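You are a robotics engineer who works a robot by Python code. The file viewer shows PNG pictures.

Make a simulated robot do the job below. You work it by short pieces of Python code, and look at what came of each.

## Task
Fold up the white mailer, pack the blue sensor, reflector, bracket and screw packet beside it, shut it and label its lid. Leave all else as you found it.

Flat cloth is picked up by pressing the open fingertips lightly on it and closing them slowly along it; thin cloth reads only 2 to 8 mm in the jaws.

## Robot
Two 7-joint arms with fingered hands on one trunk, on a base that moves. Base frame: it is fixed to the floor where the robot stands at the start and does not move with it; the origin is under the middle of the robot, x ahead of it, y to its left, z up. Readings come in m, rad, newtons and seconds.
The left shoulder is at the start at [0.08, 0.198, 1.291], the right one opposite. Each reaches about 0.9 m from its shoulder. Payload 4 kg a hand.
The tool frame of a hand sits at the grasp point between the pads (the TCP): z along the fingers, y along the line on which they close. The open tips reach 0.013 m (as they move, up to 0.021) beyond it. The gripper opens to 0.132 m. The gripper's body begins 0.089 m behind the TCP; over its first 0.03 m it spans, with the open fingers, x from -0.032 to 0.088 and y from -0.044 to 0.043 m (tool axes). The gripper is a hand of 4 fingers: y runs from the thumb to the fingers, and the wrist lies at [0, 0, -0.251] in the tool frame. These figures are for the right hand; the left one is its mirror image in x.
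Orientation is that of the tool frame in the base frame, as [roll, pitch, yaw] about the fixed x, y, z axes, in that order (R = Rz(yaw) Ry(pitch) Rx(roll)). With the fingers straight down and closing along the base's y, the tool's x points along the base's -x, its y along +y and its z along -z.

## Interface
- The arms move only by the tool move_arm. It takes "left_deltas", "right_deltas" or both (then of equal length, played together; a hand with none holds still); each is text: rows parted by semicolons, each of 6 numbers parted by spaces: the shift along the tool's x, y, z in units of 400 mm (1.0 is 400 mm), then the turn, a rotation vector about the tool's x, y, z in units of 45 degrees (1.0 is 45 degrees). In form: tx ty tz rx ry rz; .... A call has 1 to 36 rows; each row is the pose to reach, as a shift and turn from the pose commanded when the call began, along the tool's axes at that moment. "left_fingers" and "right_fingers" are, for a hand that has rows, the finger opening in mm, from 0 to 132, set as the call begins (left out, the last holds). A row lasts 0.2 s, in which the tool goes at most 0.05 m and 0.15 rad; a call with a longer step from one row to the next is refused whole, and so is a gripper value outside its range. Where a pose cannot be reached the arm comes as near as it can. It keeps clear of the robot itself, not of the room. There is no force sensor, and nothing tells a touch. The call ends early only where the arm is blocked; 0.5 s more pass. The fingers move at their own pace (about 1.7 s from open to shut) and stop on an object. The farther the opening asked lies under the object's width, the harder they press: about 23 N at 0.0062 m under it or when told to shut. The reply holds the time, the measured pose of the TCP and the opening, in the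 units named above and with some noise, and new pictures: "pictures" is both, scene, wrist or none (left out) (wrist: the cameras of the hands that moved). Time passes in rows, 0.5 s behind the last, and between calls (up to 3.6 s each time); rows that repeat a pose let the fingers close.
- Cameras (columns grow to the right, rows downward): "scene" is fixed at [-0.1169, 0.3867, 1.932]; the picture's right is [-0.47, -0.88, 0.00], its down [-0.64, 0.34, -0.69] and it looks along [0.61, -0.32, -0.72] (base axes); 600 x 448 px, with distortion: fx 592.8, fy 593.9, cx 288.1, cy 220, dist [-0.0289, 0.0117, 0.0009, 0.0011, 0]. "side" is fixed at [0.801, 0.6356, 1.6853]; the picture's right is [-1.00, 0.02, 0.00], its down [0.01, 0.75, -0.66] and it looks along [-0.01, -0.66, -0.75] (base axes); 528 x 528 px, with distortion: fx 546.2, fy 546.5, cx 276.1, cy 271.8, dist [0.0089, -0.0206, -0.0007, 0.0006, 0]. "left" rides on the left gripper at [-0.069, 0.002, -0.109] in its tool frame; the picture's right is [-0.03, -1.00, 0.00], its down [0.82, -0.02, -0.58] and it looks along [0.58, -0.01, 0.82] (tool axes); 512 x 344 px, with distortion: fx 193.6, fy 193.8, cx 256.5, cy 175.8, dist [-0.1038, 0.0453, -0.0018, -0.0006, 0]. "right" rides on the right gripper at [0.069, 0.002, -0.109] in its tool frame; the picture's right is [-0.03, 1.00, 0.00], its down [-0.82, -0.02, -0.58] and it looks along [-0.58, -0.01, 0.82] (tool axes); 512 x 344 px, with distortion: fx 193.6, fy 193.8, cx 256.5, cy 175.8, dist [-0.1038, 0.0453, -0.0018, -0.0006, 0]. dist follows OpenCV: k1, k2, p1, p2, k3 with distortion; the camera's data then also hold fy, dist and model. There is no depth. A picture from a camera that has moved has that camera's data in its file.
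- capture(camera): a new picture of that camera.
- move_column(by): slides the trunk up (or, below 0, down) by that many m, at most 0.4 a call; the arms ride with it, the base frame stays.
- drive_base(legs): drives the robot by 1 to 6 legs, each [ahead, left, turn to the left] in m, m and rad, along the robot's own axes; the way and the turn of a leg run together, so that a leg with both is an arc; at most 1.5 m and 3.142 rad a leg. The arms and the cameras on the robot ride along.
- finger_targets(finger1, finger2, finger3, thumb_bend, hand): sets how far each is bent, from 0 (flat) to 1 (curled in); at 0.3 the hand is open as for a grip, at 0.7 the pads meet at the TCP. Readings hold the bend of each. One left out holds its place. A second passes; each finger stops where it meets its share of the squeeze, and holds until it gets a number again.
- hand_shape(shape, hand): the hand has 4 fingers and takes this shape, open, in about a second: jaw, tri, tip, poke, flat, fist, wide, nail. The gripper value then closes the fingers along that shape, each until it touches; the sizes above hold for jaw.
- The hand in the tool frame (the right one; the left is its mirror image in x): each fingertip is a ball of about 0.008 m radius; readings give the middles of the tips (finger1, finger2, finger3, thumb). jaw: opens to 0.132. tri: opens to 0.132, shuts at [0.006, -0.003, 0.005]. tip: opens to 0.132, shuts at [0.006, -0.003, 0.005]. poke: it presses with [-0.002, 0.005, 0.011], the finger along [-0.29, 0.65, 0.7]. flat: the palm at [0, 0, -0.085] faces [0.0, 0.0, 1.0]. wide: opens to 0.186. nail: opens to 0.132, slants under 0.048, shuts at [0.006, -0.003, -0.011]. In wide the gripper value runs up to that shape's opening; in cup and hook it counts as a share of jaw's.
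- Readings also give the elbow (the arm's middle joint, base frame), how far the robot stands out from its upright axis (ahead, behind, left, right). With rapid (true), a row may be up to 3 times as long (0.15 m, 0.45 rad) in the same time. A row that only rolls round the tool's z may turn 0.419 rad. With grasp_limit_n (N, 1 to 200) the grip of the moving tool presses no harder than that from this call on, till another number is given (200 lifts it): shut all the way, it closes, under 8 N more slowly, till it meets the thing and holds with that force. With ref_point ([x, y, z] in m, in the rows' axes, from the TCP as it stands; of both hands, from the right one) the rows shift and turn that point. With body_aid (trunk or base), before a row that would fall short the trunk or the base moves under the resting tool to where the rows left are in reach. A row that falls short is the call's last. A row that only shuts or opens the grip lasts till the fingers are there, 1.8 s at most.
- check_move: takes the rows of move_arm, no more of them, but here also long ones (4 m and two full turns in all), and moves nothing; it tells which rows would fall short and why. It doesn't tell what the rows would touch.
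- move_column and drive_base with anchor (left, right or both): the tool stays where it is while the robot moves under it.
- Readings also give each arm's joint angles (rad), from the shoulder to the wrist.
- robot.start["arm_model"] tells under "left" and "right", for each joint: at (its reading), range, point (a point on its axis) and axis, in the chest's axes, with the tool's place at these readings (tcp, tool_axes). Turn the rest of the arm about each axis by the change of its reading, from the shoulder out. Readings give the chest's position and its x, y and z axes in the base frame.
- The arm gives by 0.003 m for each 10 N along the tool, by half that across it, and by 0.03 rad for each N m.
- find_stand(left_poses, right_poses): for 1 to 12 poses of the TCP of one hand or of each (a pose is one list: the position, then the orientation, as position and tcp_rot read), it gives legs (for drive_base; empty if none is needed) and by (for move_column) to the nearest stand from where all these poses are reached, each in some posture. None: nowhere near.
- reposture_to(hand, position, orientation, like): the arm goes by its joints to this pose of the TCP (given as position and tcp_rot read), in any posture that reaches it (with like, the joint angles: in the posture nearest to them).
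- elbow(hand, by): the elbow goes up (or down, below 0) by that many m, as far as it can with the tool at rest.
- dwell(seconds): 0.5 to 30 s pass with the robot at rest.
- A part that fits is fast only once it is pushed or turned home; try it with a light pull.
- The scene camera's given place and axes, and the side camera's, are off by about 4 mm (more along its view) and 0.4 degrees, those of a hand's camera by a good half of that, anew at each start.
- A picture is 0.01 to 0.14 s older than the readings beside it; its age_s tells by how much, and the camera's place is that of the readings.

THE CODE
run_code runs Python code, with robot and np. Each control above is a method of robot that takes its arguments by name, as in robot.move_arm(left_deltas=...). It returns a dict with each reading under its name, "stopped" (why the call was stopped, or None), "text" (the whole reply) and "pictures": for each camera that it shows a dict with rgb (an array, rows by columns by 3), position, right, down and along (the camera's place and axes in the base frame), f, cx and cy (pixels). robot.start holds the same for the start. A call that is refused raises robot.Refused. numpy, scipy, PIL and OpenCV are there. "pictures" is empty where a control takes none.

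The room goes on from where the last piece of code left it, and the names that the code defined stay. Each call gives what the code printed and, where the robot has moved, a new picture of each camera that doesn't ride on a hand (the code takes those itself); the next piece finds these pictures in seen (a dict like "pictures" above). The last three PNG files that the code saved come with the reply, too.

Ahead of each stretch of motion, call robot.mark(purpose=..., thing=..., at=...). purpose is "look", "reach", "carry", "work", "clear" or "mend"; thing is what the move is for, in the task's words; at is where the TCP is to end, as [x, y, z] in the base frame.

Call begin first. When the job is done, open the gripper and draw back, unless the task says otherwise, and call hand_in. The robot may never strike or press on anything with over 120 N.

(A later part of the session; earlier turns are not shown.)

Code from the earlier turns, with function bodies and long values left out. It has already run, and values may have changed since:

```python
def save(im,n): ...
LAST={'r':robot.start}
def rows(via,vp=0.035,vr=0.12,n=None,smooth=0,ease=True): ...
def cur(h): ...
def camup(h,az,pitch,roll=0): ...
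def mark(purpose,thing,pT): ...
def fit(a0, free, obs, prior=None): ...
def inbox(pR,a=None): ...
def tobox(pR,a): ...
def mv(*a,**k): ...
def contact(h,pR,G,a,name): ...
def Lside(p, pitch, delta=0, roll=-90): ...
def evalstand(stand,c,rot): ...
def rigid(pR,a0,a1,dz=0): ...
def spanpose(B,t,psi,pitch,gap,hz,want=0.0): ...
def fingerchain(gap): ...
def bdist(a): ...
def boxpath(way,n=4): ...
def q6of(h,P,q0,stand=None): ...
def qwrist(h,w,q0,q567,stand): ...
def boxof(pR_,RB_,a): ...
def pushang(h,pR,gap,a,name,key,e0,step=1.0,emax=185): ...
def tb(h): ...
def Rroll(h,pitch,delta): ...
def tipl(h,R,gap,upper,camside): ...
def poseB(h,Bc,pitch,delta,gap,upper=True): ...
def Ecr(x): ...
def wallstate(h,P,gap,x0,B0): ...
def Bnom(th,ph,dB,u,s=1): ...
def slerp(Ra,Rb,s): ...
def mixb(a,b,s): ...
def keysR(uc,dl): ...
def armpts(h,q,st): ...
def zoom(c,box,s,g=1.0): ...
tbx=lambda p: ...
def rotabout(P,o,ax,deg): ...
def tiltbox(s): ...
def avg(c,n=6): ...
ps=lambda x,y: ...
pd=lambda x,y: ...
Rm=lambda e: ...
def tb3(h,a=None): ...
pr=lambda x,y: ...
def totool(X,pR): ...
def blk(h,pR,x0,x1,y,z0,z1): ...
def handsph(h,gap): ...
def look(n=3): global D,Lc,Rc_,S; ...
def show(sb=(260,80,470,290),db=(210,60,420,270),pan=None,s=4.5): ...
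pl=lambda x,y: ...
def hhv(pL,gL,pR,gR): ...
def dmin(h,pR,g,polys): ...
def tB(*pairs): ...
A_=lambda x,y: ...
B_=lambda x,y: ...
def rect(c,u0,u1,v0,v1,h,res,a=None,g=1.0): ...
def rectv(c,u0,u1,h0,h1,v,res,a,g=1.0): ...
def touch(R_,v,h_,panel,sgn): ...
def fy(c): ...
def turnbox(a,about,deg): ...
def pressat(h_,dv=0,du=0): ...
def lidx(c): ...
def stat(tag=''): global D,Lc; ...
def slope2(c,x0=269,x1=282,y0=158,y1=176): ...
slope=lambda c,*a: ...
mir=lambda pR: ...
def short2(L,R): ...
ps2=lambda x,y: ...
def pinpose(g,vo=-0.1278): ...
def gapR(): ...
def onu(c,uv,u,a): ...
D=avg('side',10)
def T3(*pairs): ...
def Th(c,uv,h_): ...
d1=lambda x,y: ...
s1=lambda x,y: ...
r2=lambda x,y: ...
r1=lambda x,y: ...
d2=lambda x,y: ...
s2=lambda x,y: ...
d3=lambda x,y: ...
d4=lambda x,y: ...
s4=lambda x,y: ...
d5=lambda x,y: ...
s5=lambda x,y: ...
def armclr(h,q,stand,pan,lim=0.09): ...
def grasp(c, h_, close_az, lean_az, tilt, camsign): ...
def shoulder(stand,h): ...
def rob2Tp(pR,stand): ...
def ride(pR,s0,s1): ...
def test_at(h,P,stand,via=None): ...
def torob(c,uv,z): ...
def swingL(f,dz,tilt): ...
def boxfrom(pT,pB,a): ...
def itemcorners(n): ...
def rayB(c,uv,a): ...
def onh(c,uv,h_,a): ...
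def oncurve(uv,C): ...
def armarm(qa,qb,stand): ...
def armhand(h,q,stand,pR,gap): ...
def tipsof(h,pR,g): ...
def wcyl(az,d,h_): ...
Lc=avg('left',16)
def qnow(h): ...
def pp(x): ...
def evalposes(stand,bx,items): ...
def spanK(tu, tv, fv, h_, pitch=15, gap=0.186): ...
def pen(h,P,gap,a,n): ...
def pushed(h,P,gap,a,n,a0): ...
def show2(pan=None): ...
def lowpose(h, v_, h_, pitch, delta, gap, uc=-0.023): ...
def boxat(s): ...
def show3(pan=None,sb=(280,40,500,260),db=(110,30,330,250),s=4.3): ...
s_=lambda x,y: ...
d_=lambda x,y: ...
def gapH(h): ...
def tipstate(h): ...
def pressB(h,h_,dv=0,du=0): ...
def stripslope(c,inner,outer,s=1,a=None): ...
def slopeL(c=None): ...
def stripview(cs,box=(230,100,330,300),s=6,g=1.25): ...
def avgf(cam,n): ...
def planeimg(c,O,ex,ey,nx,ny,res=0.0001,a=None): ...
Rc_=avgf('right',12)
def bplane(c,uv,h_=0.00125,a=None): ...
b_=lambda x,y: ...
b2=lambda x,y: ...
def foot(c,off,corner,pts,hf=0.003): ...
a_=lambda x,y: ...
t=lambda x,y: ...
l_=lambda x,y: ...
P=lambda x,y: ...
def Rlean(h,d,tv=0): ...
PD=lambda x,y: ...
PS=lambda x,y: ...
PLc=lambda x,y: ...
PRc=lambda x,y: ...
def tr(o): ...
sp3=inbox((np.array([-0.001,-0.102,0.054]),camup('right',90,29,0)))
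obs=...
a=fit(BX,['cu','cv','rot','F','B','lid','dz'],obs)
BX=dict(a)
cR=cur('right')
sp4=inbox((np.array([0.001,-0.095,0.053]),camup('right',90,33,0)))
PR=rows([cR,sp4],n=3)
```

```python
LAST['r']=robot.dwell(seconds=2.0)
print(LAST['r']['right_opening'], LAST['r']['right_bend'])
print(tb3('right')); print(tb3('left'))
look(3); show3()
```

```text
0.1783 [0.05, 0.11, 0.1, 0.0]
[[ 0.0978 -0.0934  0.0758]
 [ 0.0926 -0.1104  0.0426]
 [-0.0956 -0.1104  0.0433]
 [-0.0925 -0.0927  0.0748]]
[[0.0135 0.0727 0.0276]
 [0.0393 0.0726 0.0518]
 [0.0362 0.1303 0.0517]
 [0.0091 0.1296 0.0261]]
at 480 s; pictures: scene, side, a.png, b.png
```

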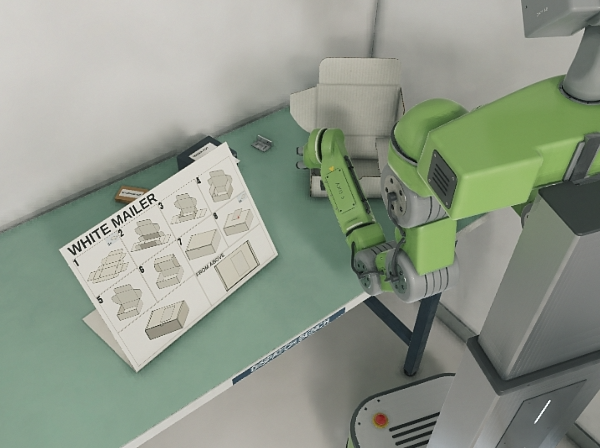

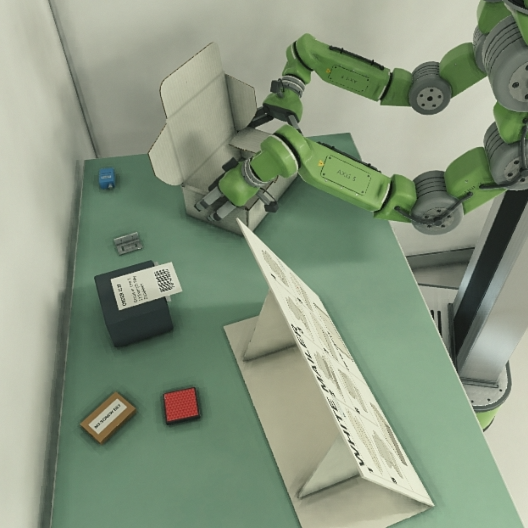

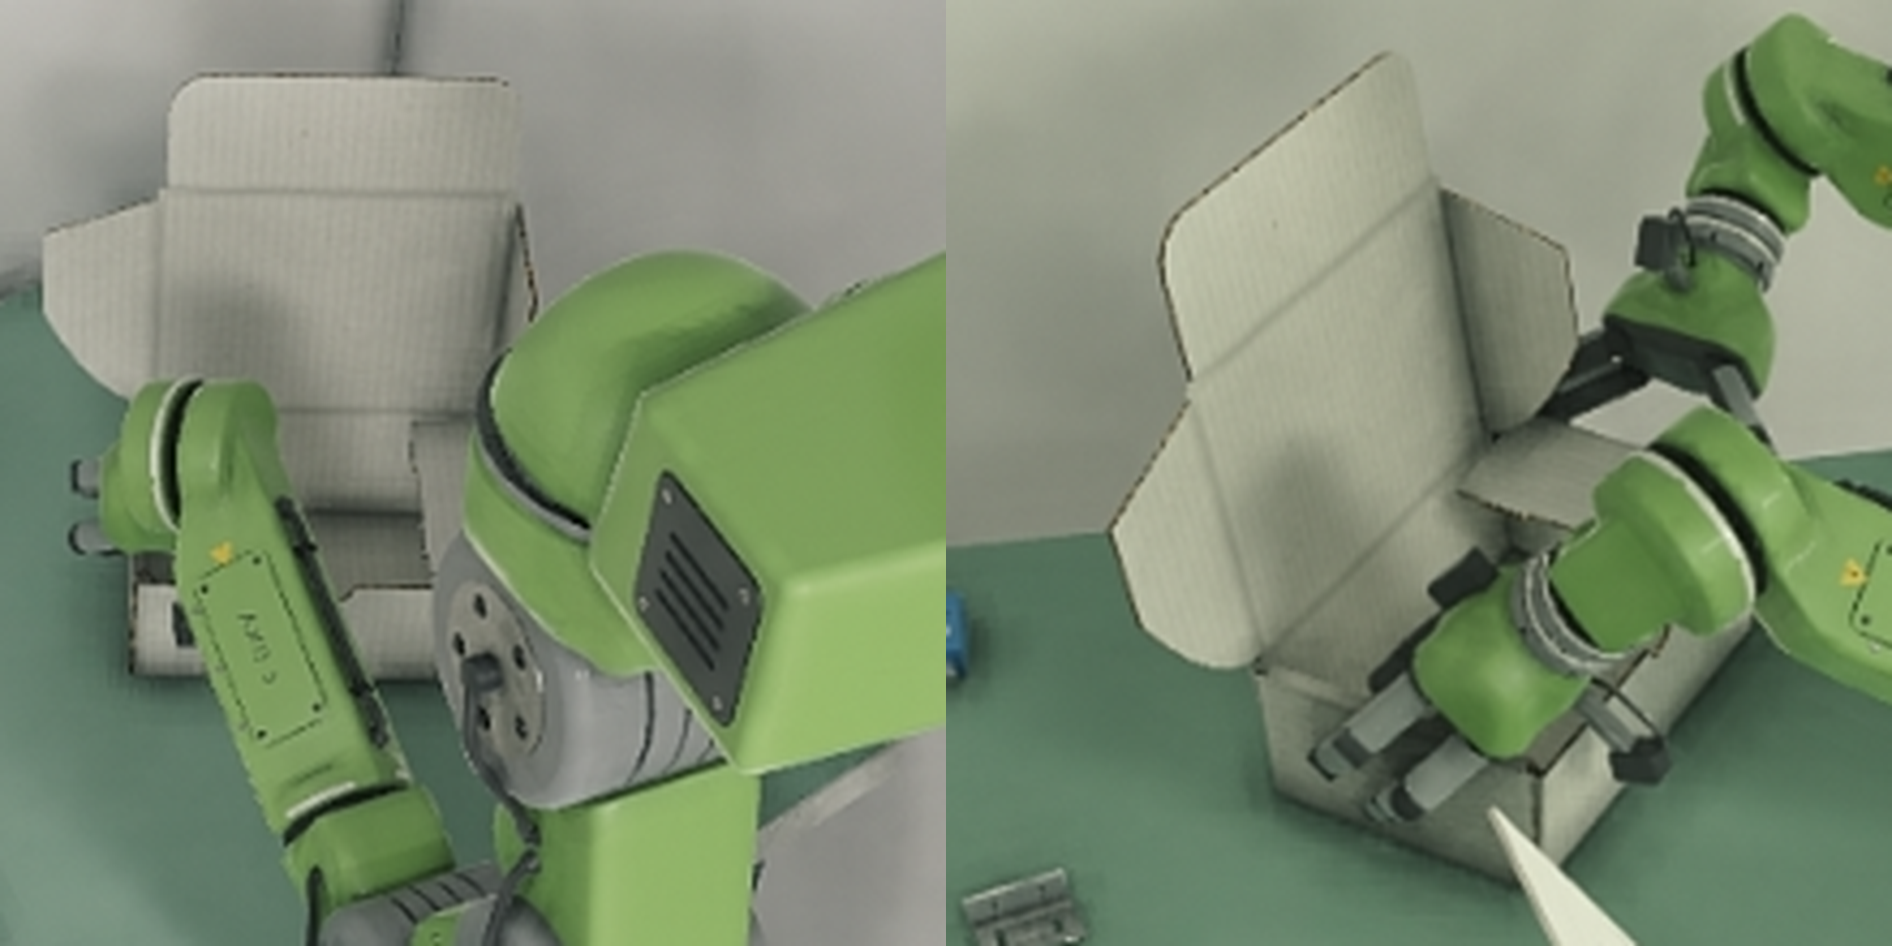

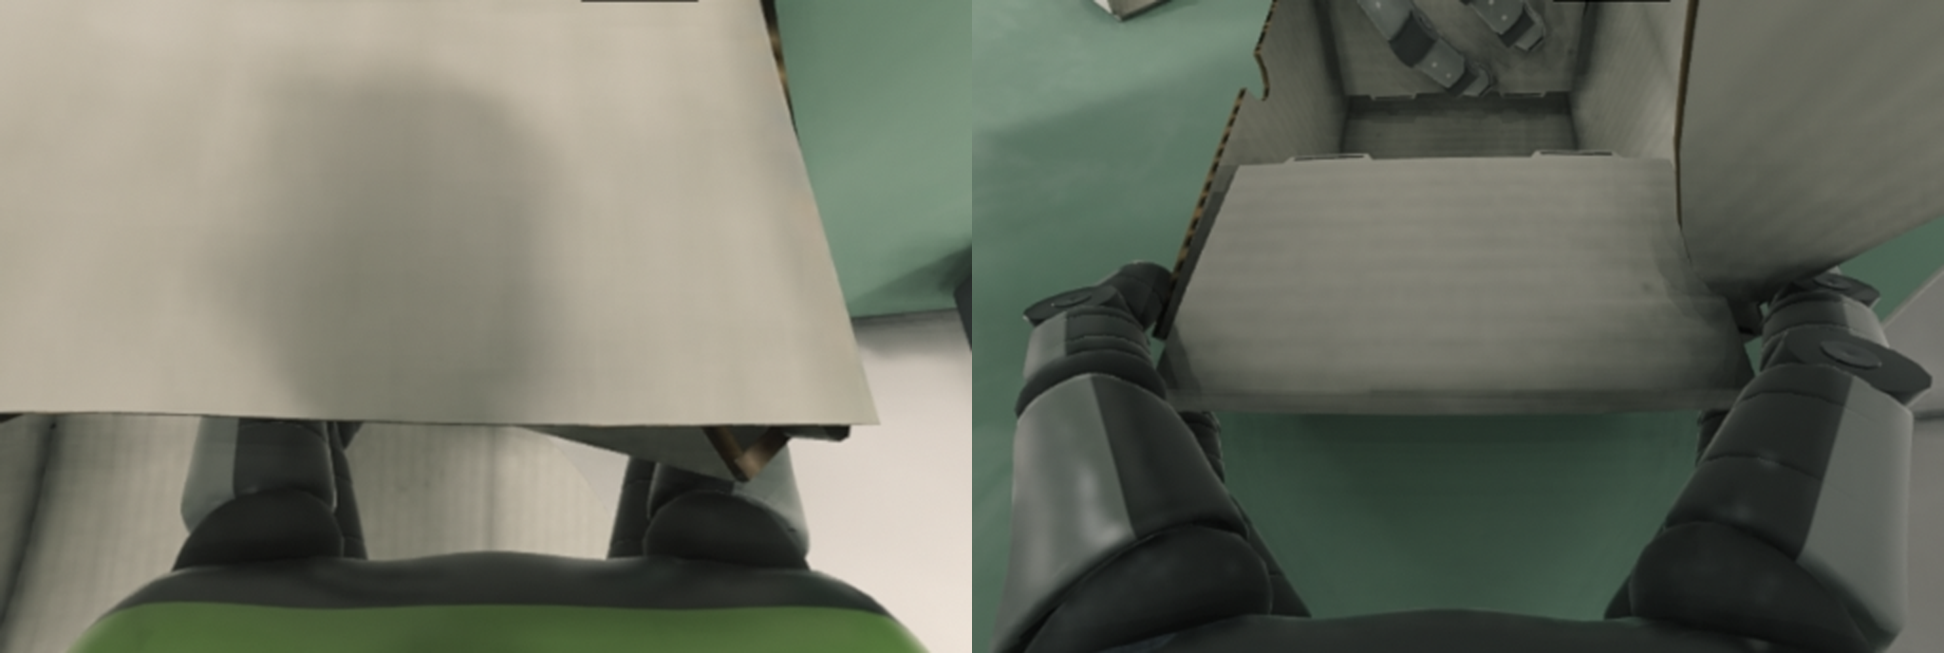

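```python
cR=cur('right')
sp5=inbox((np.array([0.002,-0.096,0.0585]),camup('right',90,33,0)))
mv(R=rows([cR,sp5],n=2)+[sp5]*2,rf=0)
print(LAST['r']['right_opening'], LAST['r']['right_bend'])
print(tb3('right')); print(tb3('left'))
look(3); show3()
```

```text
TEXT ["right joints allow a turn about the tool's z of: [2.269, -4.189]"]
rows 4 clock 481.1
right T [ 0.1219 -0.1215  0.0597] err mm [-1.2 -0.2  1.2] deg [0.3 0.  0.1] open 0.1775 q [0.024, -0.295, 0.888, 1.293, 1.508, -1.815, 0.998]
0.1775 [0.06, 0.12, 0.1, 0.0]
[[ 0.0994 -0.0957  0.0795]
 [ 0.0939 -0.112   0.0487]
 [-0.0936 -0.1121  0.0482]
 [-0.0905 -0.0943  0.0796]]
[[0.0127 0.0715 0.027 ]
 [0.0393 0.0725 0.0518]
 [0.0362 0.1302 0.0517]
 [0.0101 0.1289 0.0278]]
at 481 s; pictures: scene, side, a.png, b.png
```

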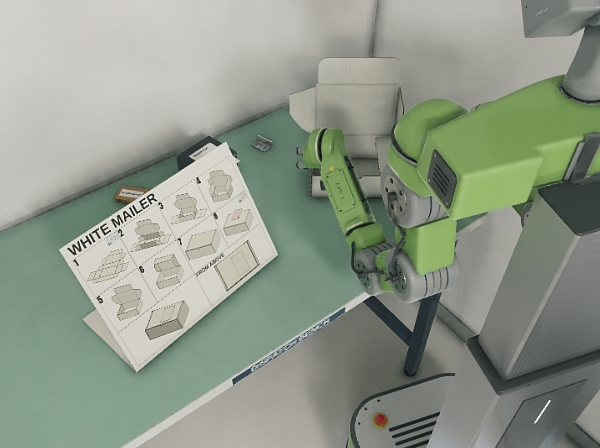

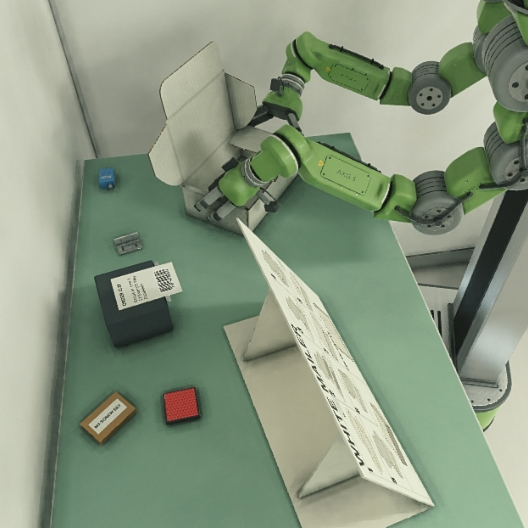

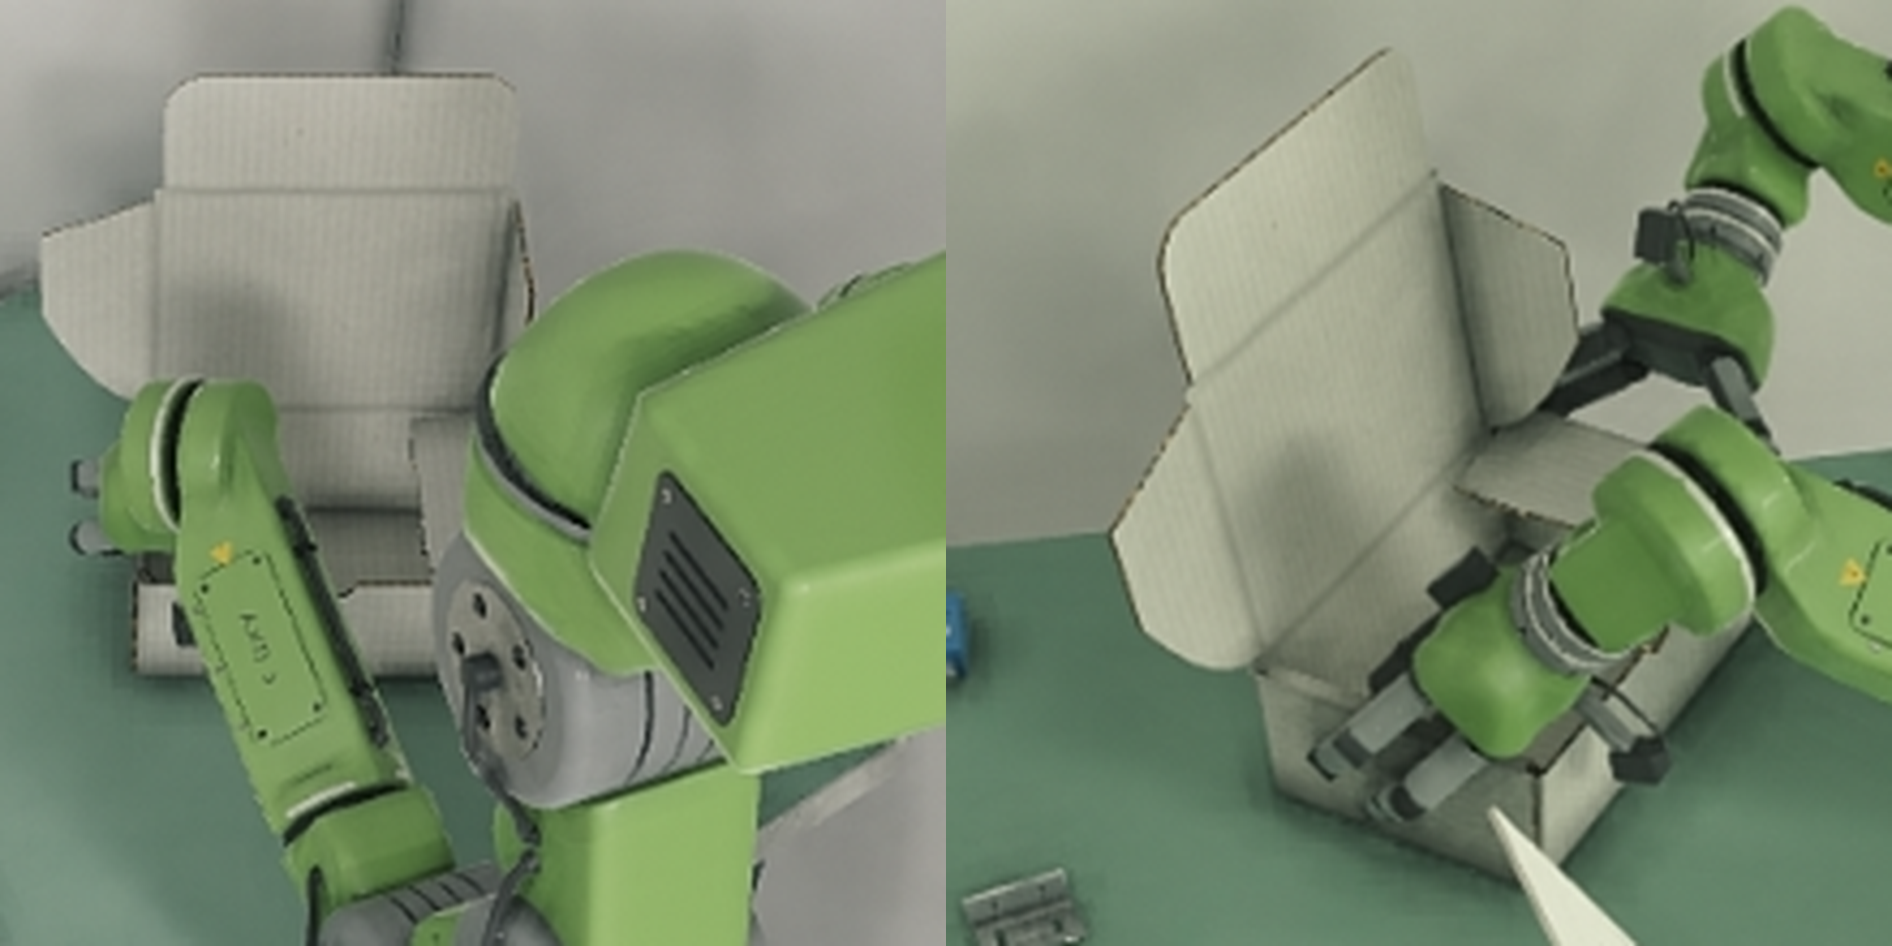

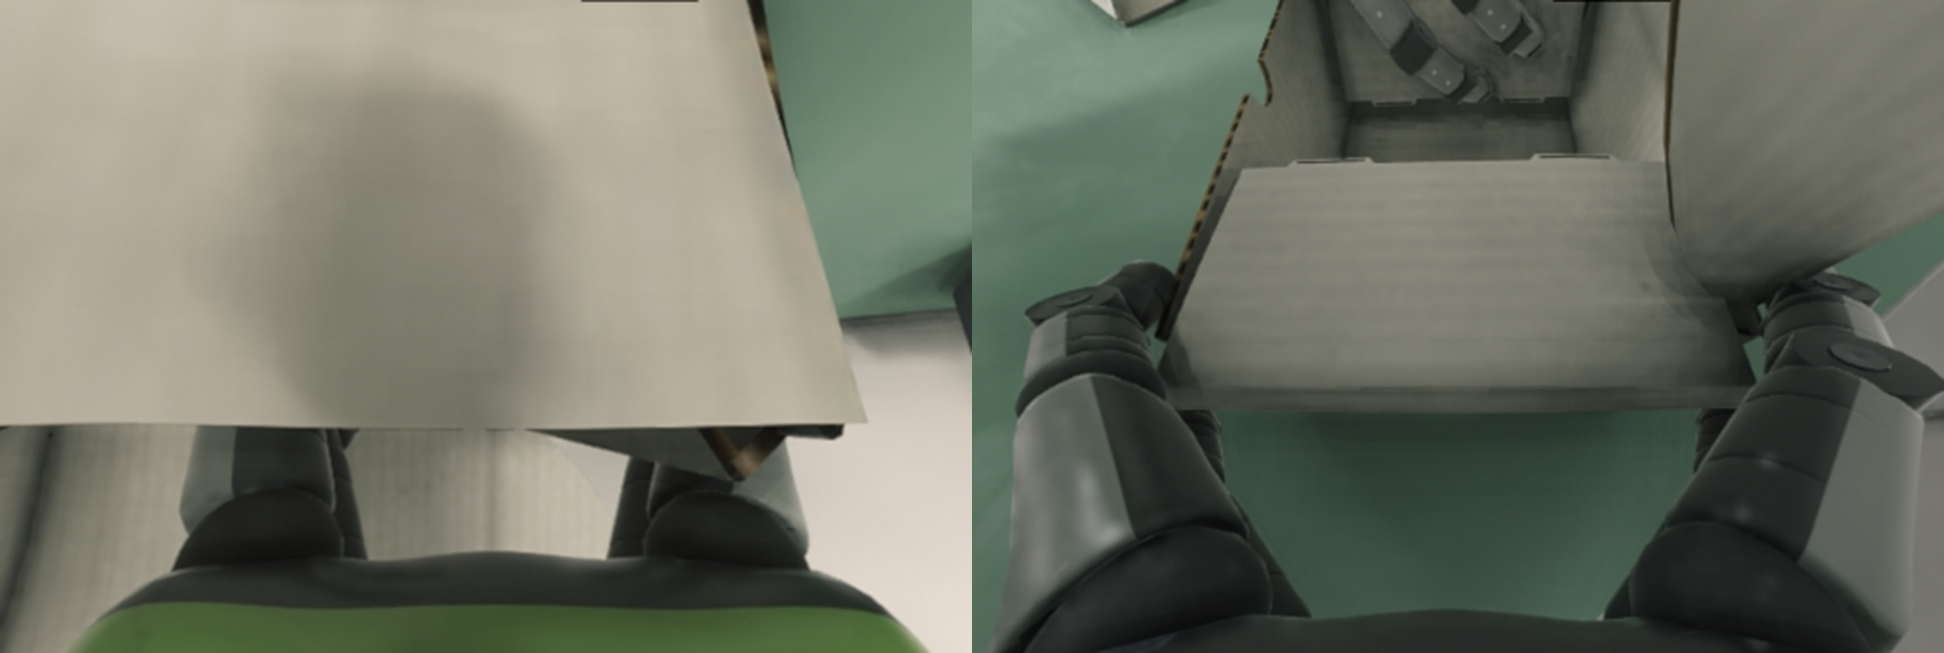

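```python
look(6)
save(zoom(Rc_,(30,0,490,250),4.1,1.5),'a.png')
save(zoom(D,(140,30,330,250),6,1.1),'b.png')
```

```text
at 481 s; pictures: a.png, b.png
```

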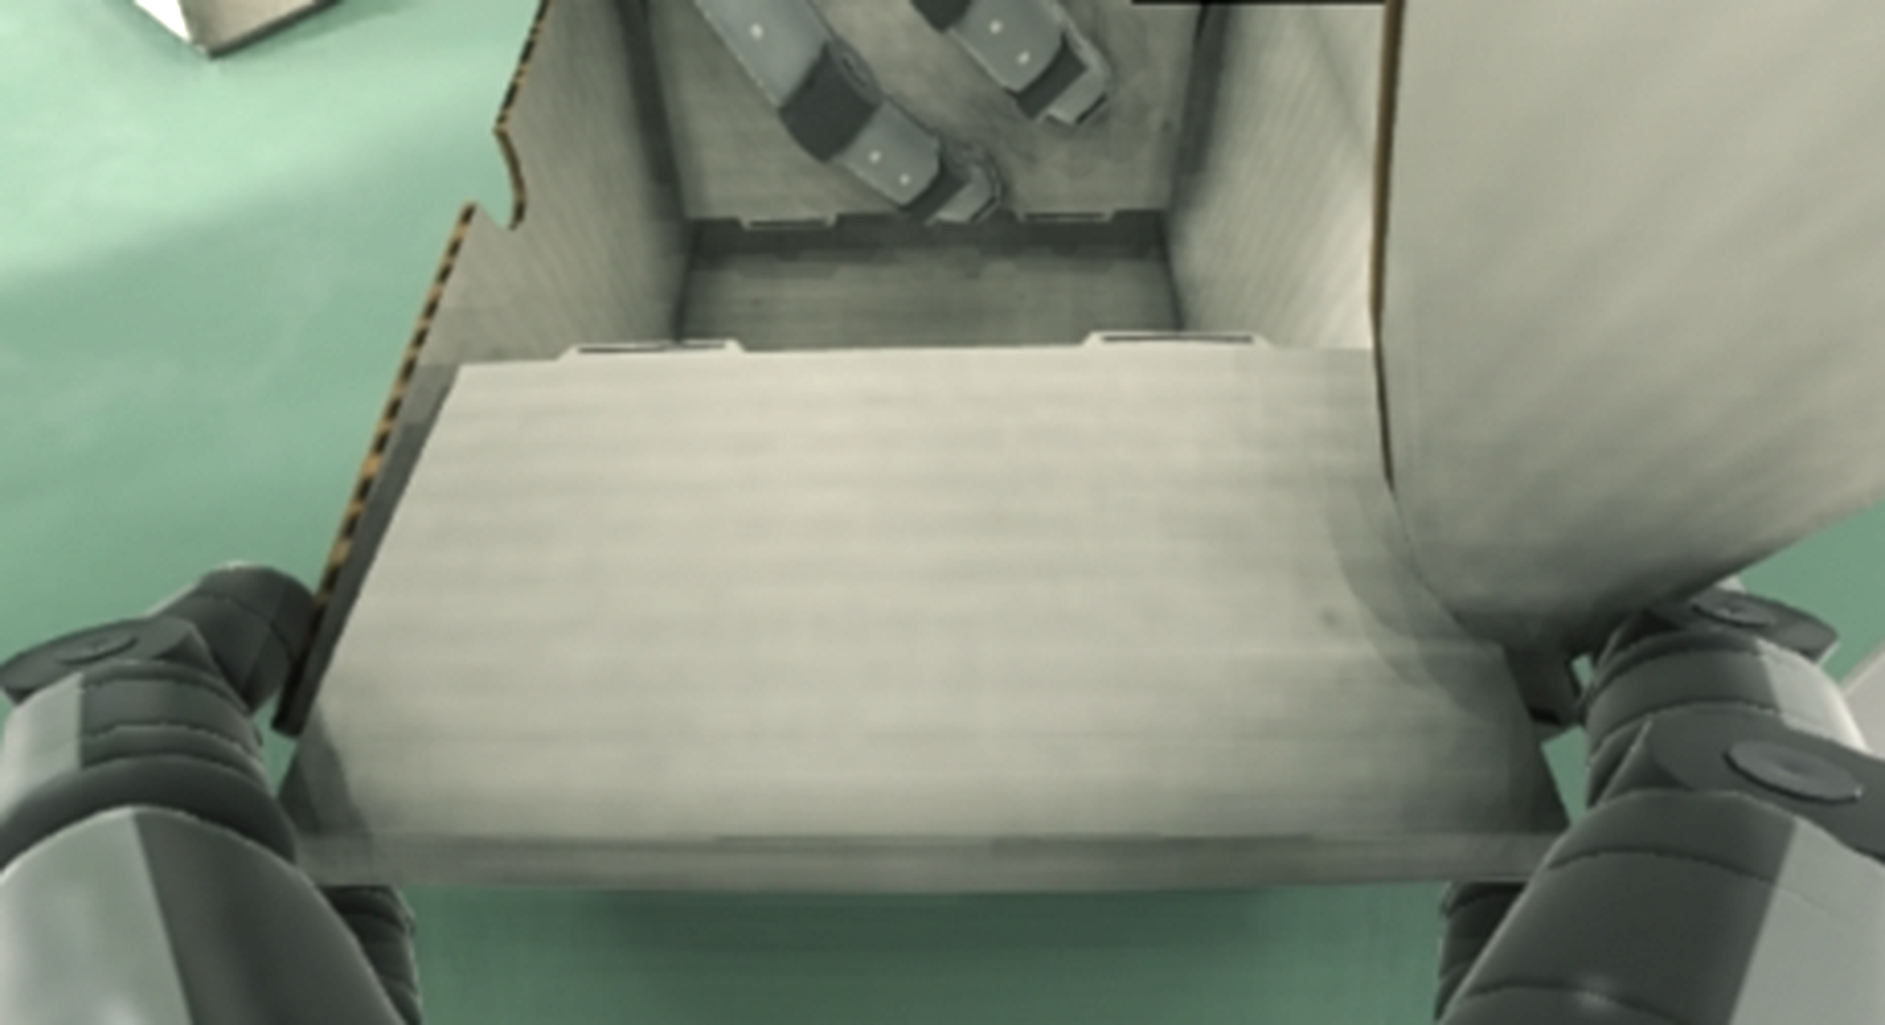

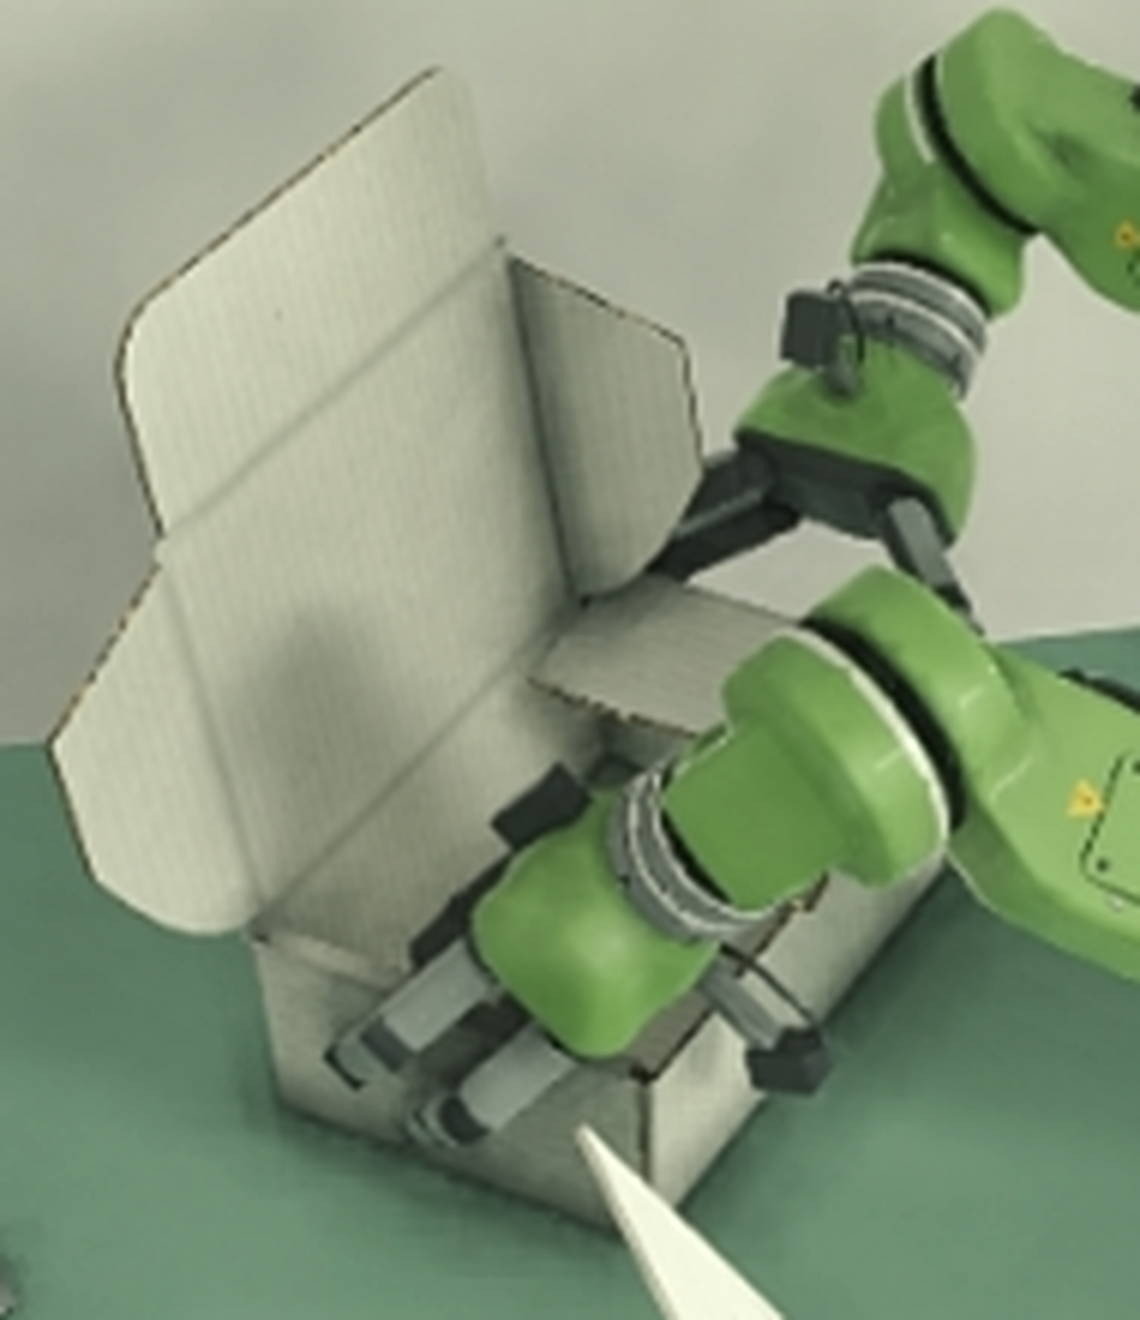

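```python
cR=cur('right'); cL=cur('left')
tR=(cR[0]+np.array([0,0,-0.005]),cR[1])
tL=inbox((np.array([0.022,0.1125,0.042]),Rlean('left',43)))
print(tobox(cL,BX)[0])
mark('work','white mailer: press the left inner wall against the ears',tL[0])
mv(L=rows([cL,tL],n=3),R=rows([cR,tR],n=3),lf=0)
mv(L=[tL],lf=0)
print(tb3('left')); print(tb3('right'), LAST['r']['right_opening'])
look(4); show3()
```

```text
[0.0208 0.1027 0.043 ]
TEXT ["left joints allow a turn about the tool's z of: [1.571, -4.712]", "right joints allow a turn about the tool's z of: [2.269, -4.014]"]
rows 3 clock 482.3
left T [0.269  0.0243 0.0422] err mm [-1.6 -3.2  0.2] deg [ 0.4 -0.   0.3] open 0.0358 q [0.106, -0.216, 0.759, 1.484, 0.766, -1.593, -1.497]
right T [ 0.1208 -0.1213  0.0548] err mm [-2.3 -0.1  1.3] deg [ 0.4 -0.   0.4] open 0.1704 q [0.024, -0.295, 0.88, 1.29, 1.504, -1.805, 0.984]
TEXT ["left joints allow a turn about the tool's z of: [1.571, -4.712]"]
rows 1 clock 483.3
left T [0.2698 0.0275 0.0424] err mm [-0.8  0.   0.4] deg [ 0.3 -0.2  0.1] open 0.022 q [0.117, -0.215, 0.756, 1.482, 0.777, -1.59, -1.513]
[[0.0074 0.1076 0.0302]
 [0.0358 0.1101 0.0529]
 [0.0366 0.1305 0.053 ]
 [0.0107 0.1305 0.0277]]
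[[ 0.088  -0.094   0.0735]
 [ 0.0858 -0.1122  0.0417]
 [-0.0852 -0.1133  0.0434]
 [-0.0839 -0.0916  0.0729]] 0.165
at 483 s; pictures: scene, side, a.png, b.png
```

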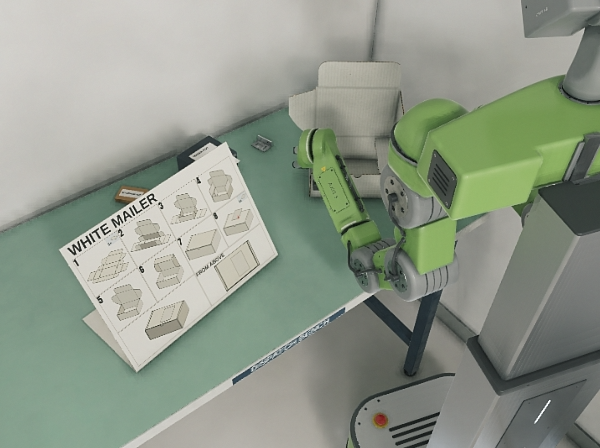

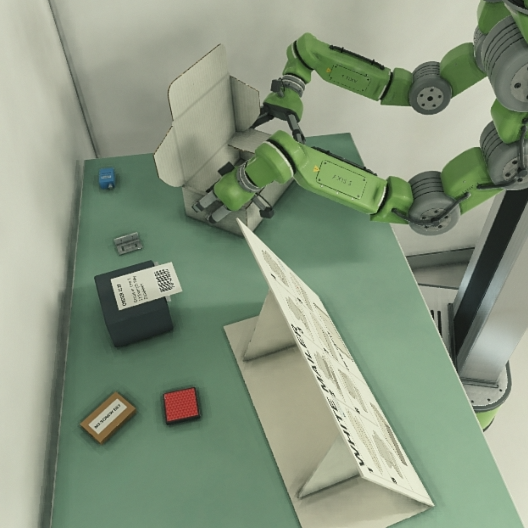

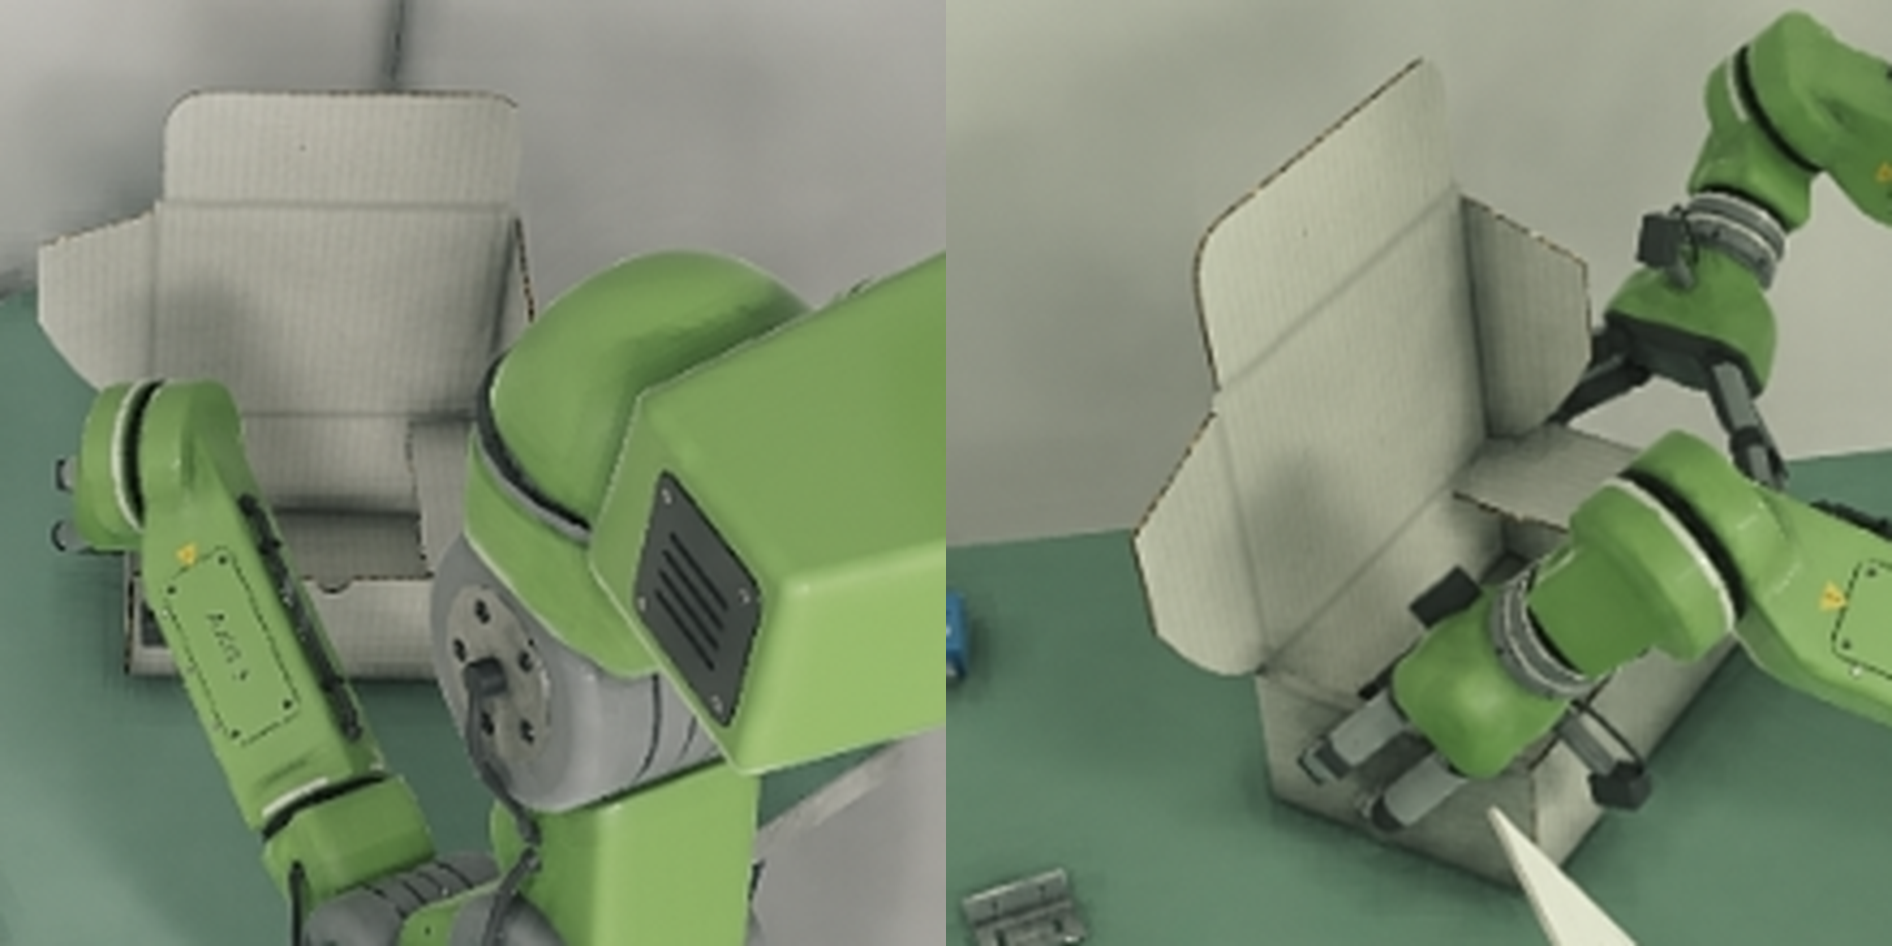

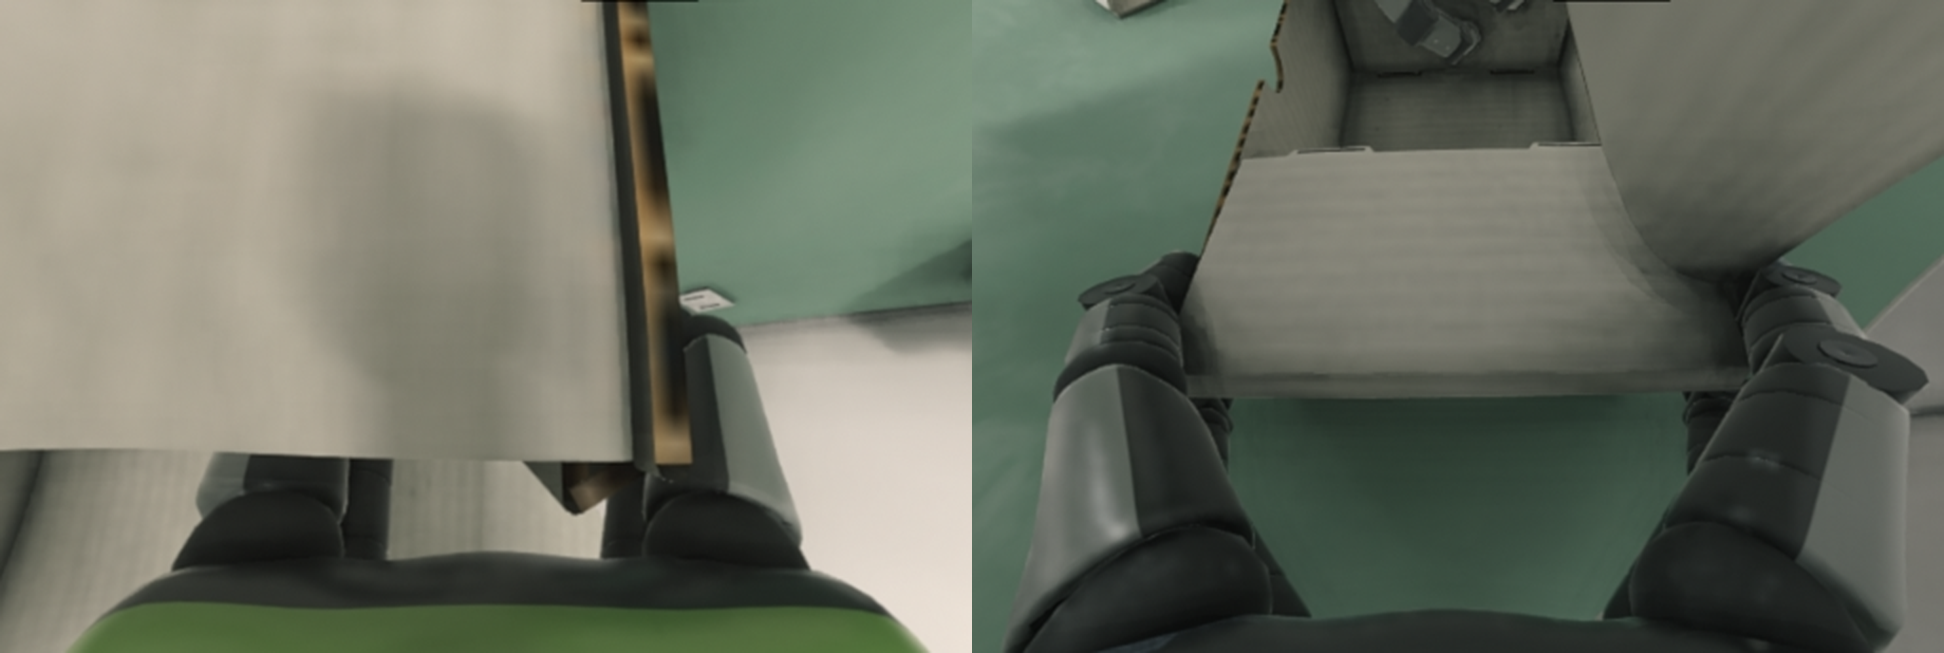

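```python
Lpre2=Lc; Rpre2=Rc_
cL=cur('left')
tL=inbox((np.array([0.022,0.1135,0.024]),Rlean('left',47.5)))
mark('work','white mailer: press the left wall top down',tL[0])
mv(L=rows([cL,tL],n=5))
print(tb3('left')); print(tb3('right'), LAST['r']['right_opening'])
look(4)
save(np.hstack([np.array(zoom(Lpre2,(230,200,400,310),5.5,1.4)),np.array(zoom(Lc,(230,200,400,310),5.5,1.4))]),'a.png')
save(np.vstack([np.array(zoom(Rpre2,(170,0,340,70),10,1.6)),np.array(zoom(Rc_,(170,0,340,70),10,1.6))]),'b.png')
```

```text
TEXT ["left joints allow a turn about the tool's z of: [1.396, -4.887]"]
rows 5 clock 484.6
left T [0.2723 0.0289 0.0376] err mm [ 1.1  0.6 13.6] deg [-0.  -1.2 -0.2] open 0.0217 q [0.136, -0.244, 0.696, 1.522, 0.77, -1.426, -1.63]
[[0.0097 0.1104 0.0241]
 [0.0356 0.1115 0.0497]
 [0.0368 0.1314 0.0497]
 [0.013  0.1316 0.0233]]
[[ 0.0839 -0.0914  0.073 ]
 [ 0.0841 -0.1119  0.0432]
 [-0.0836 -0.1121  0.0433]
 [-0.0815 -0.0905  0.0733]] 0.1627
at 485 s; pictures: scene, side, a.png, b.png
```

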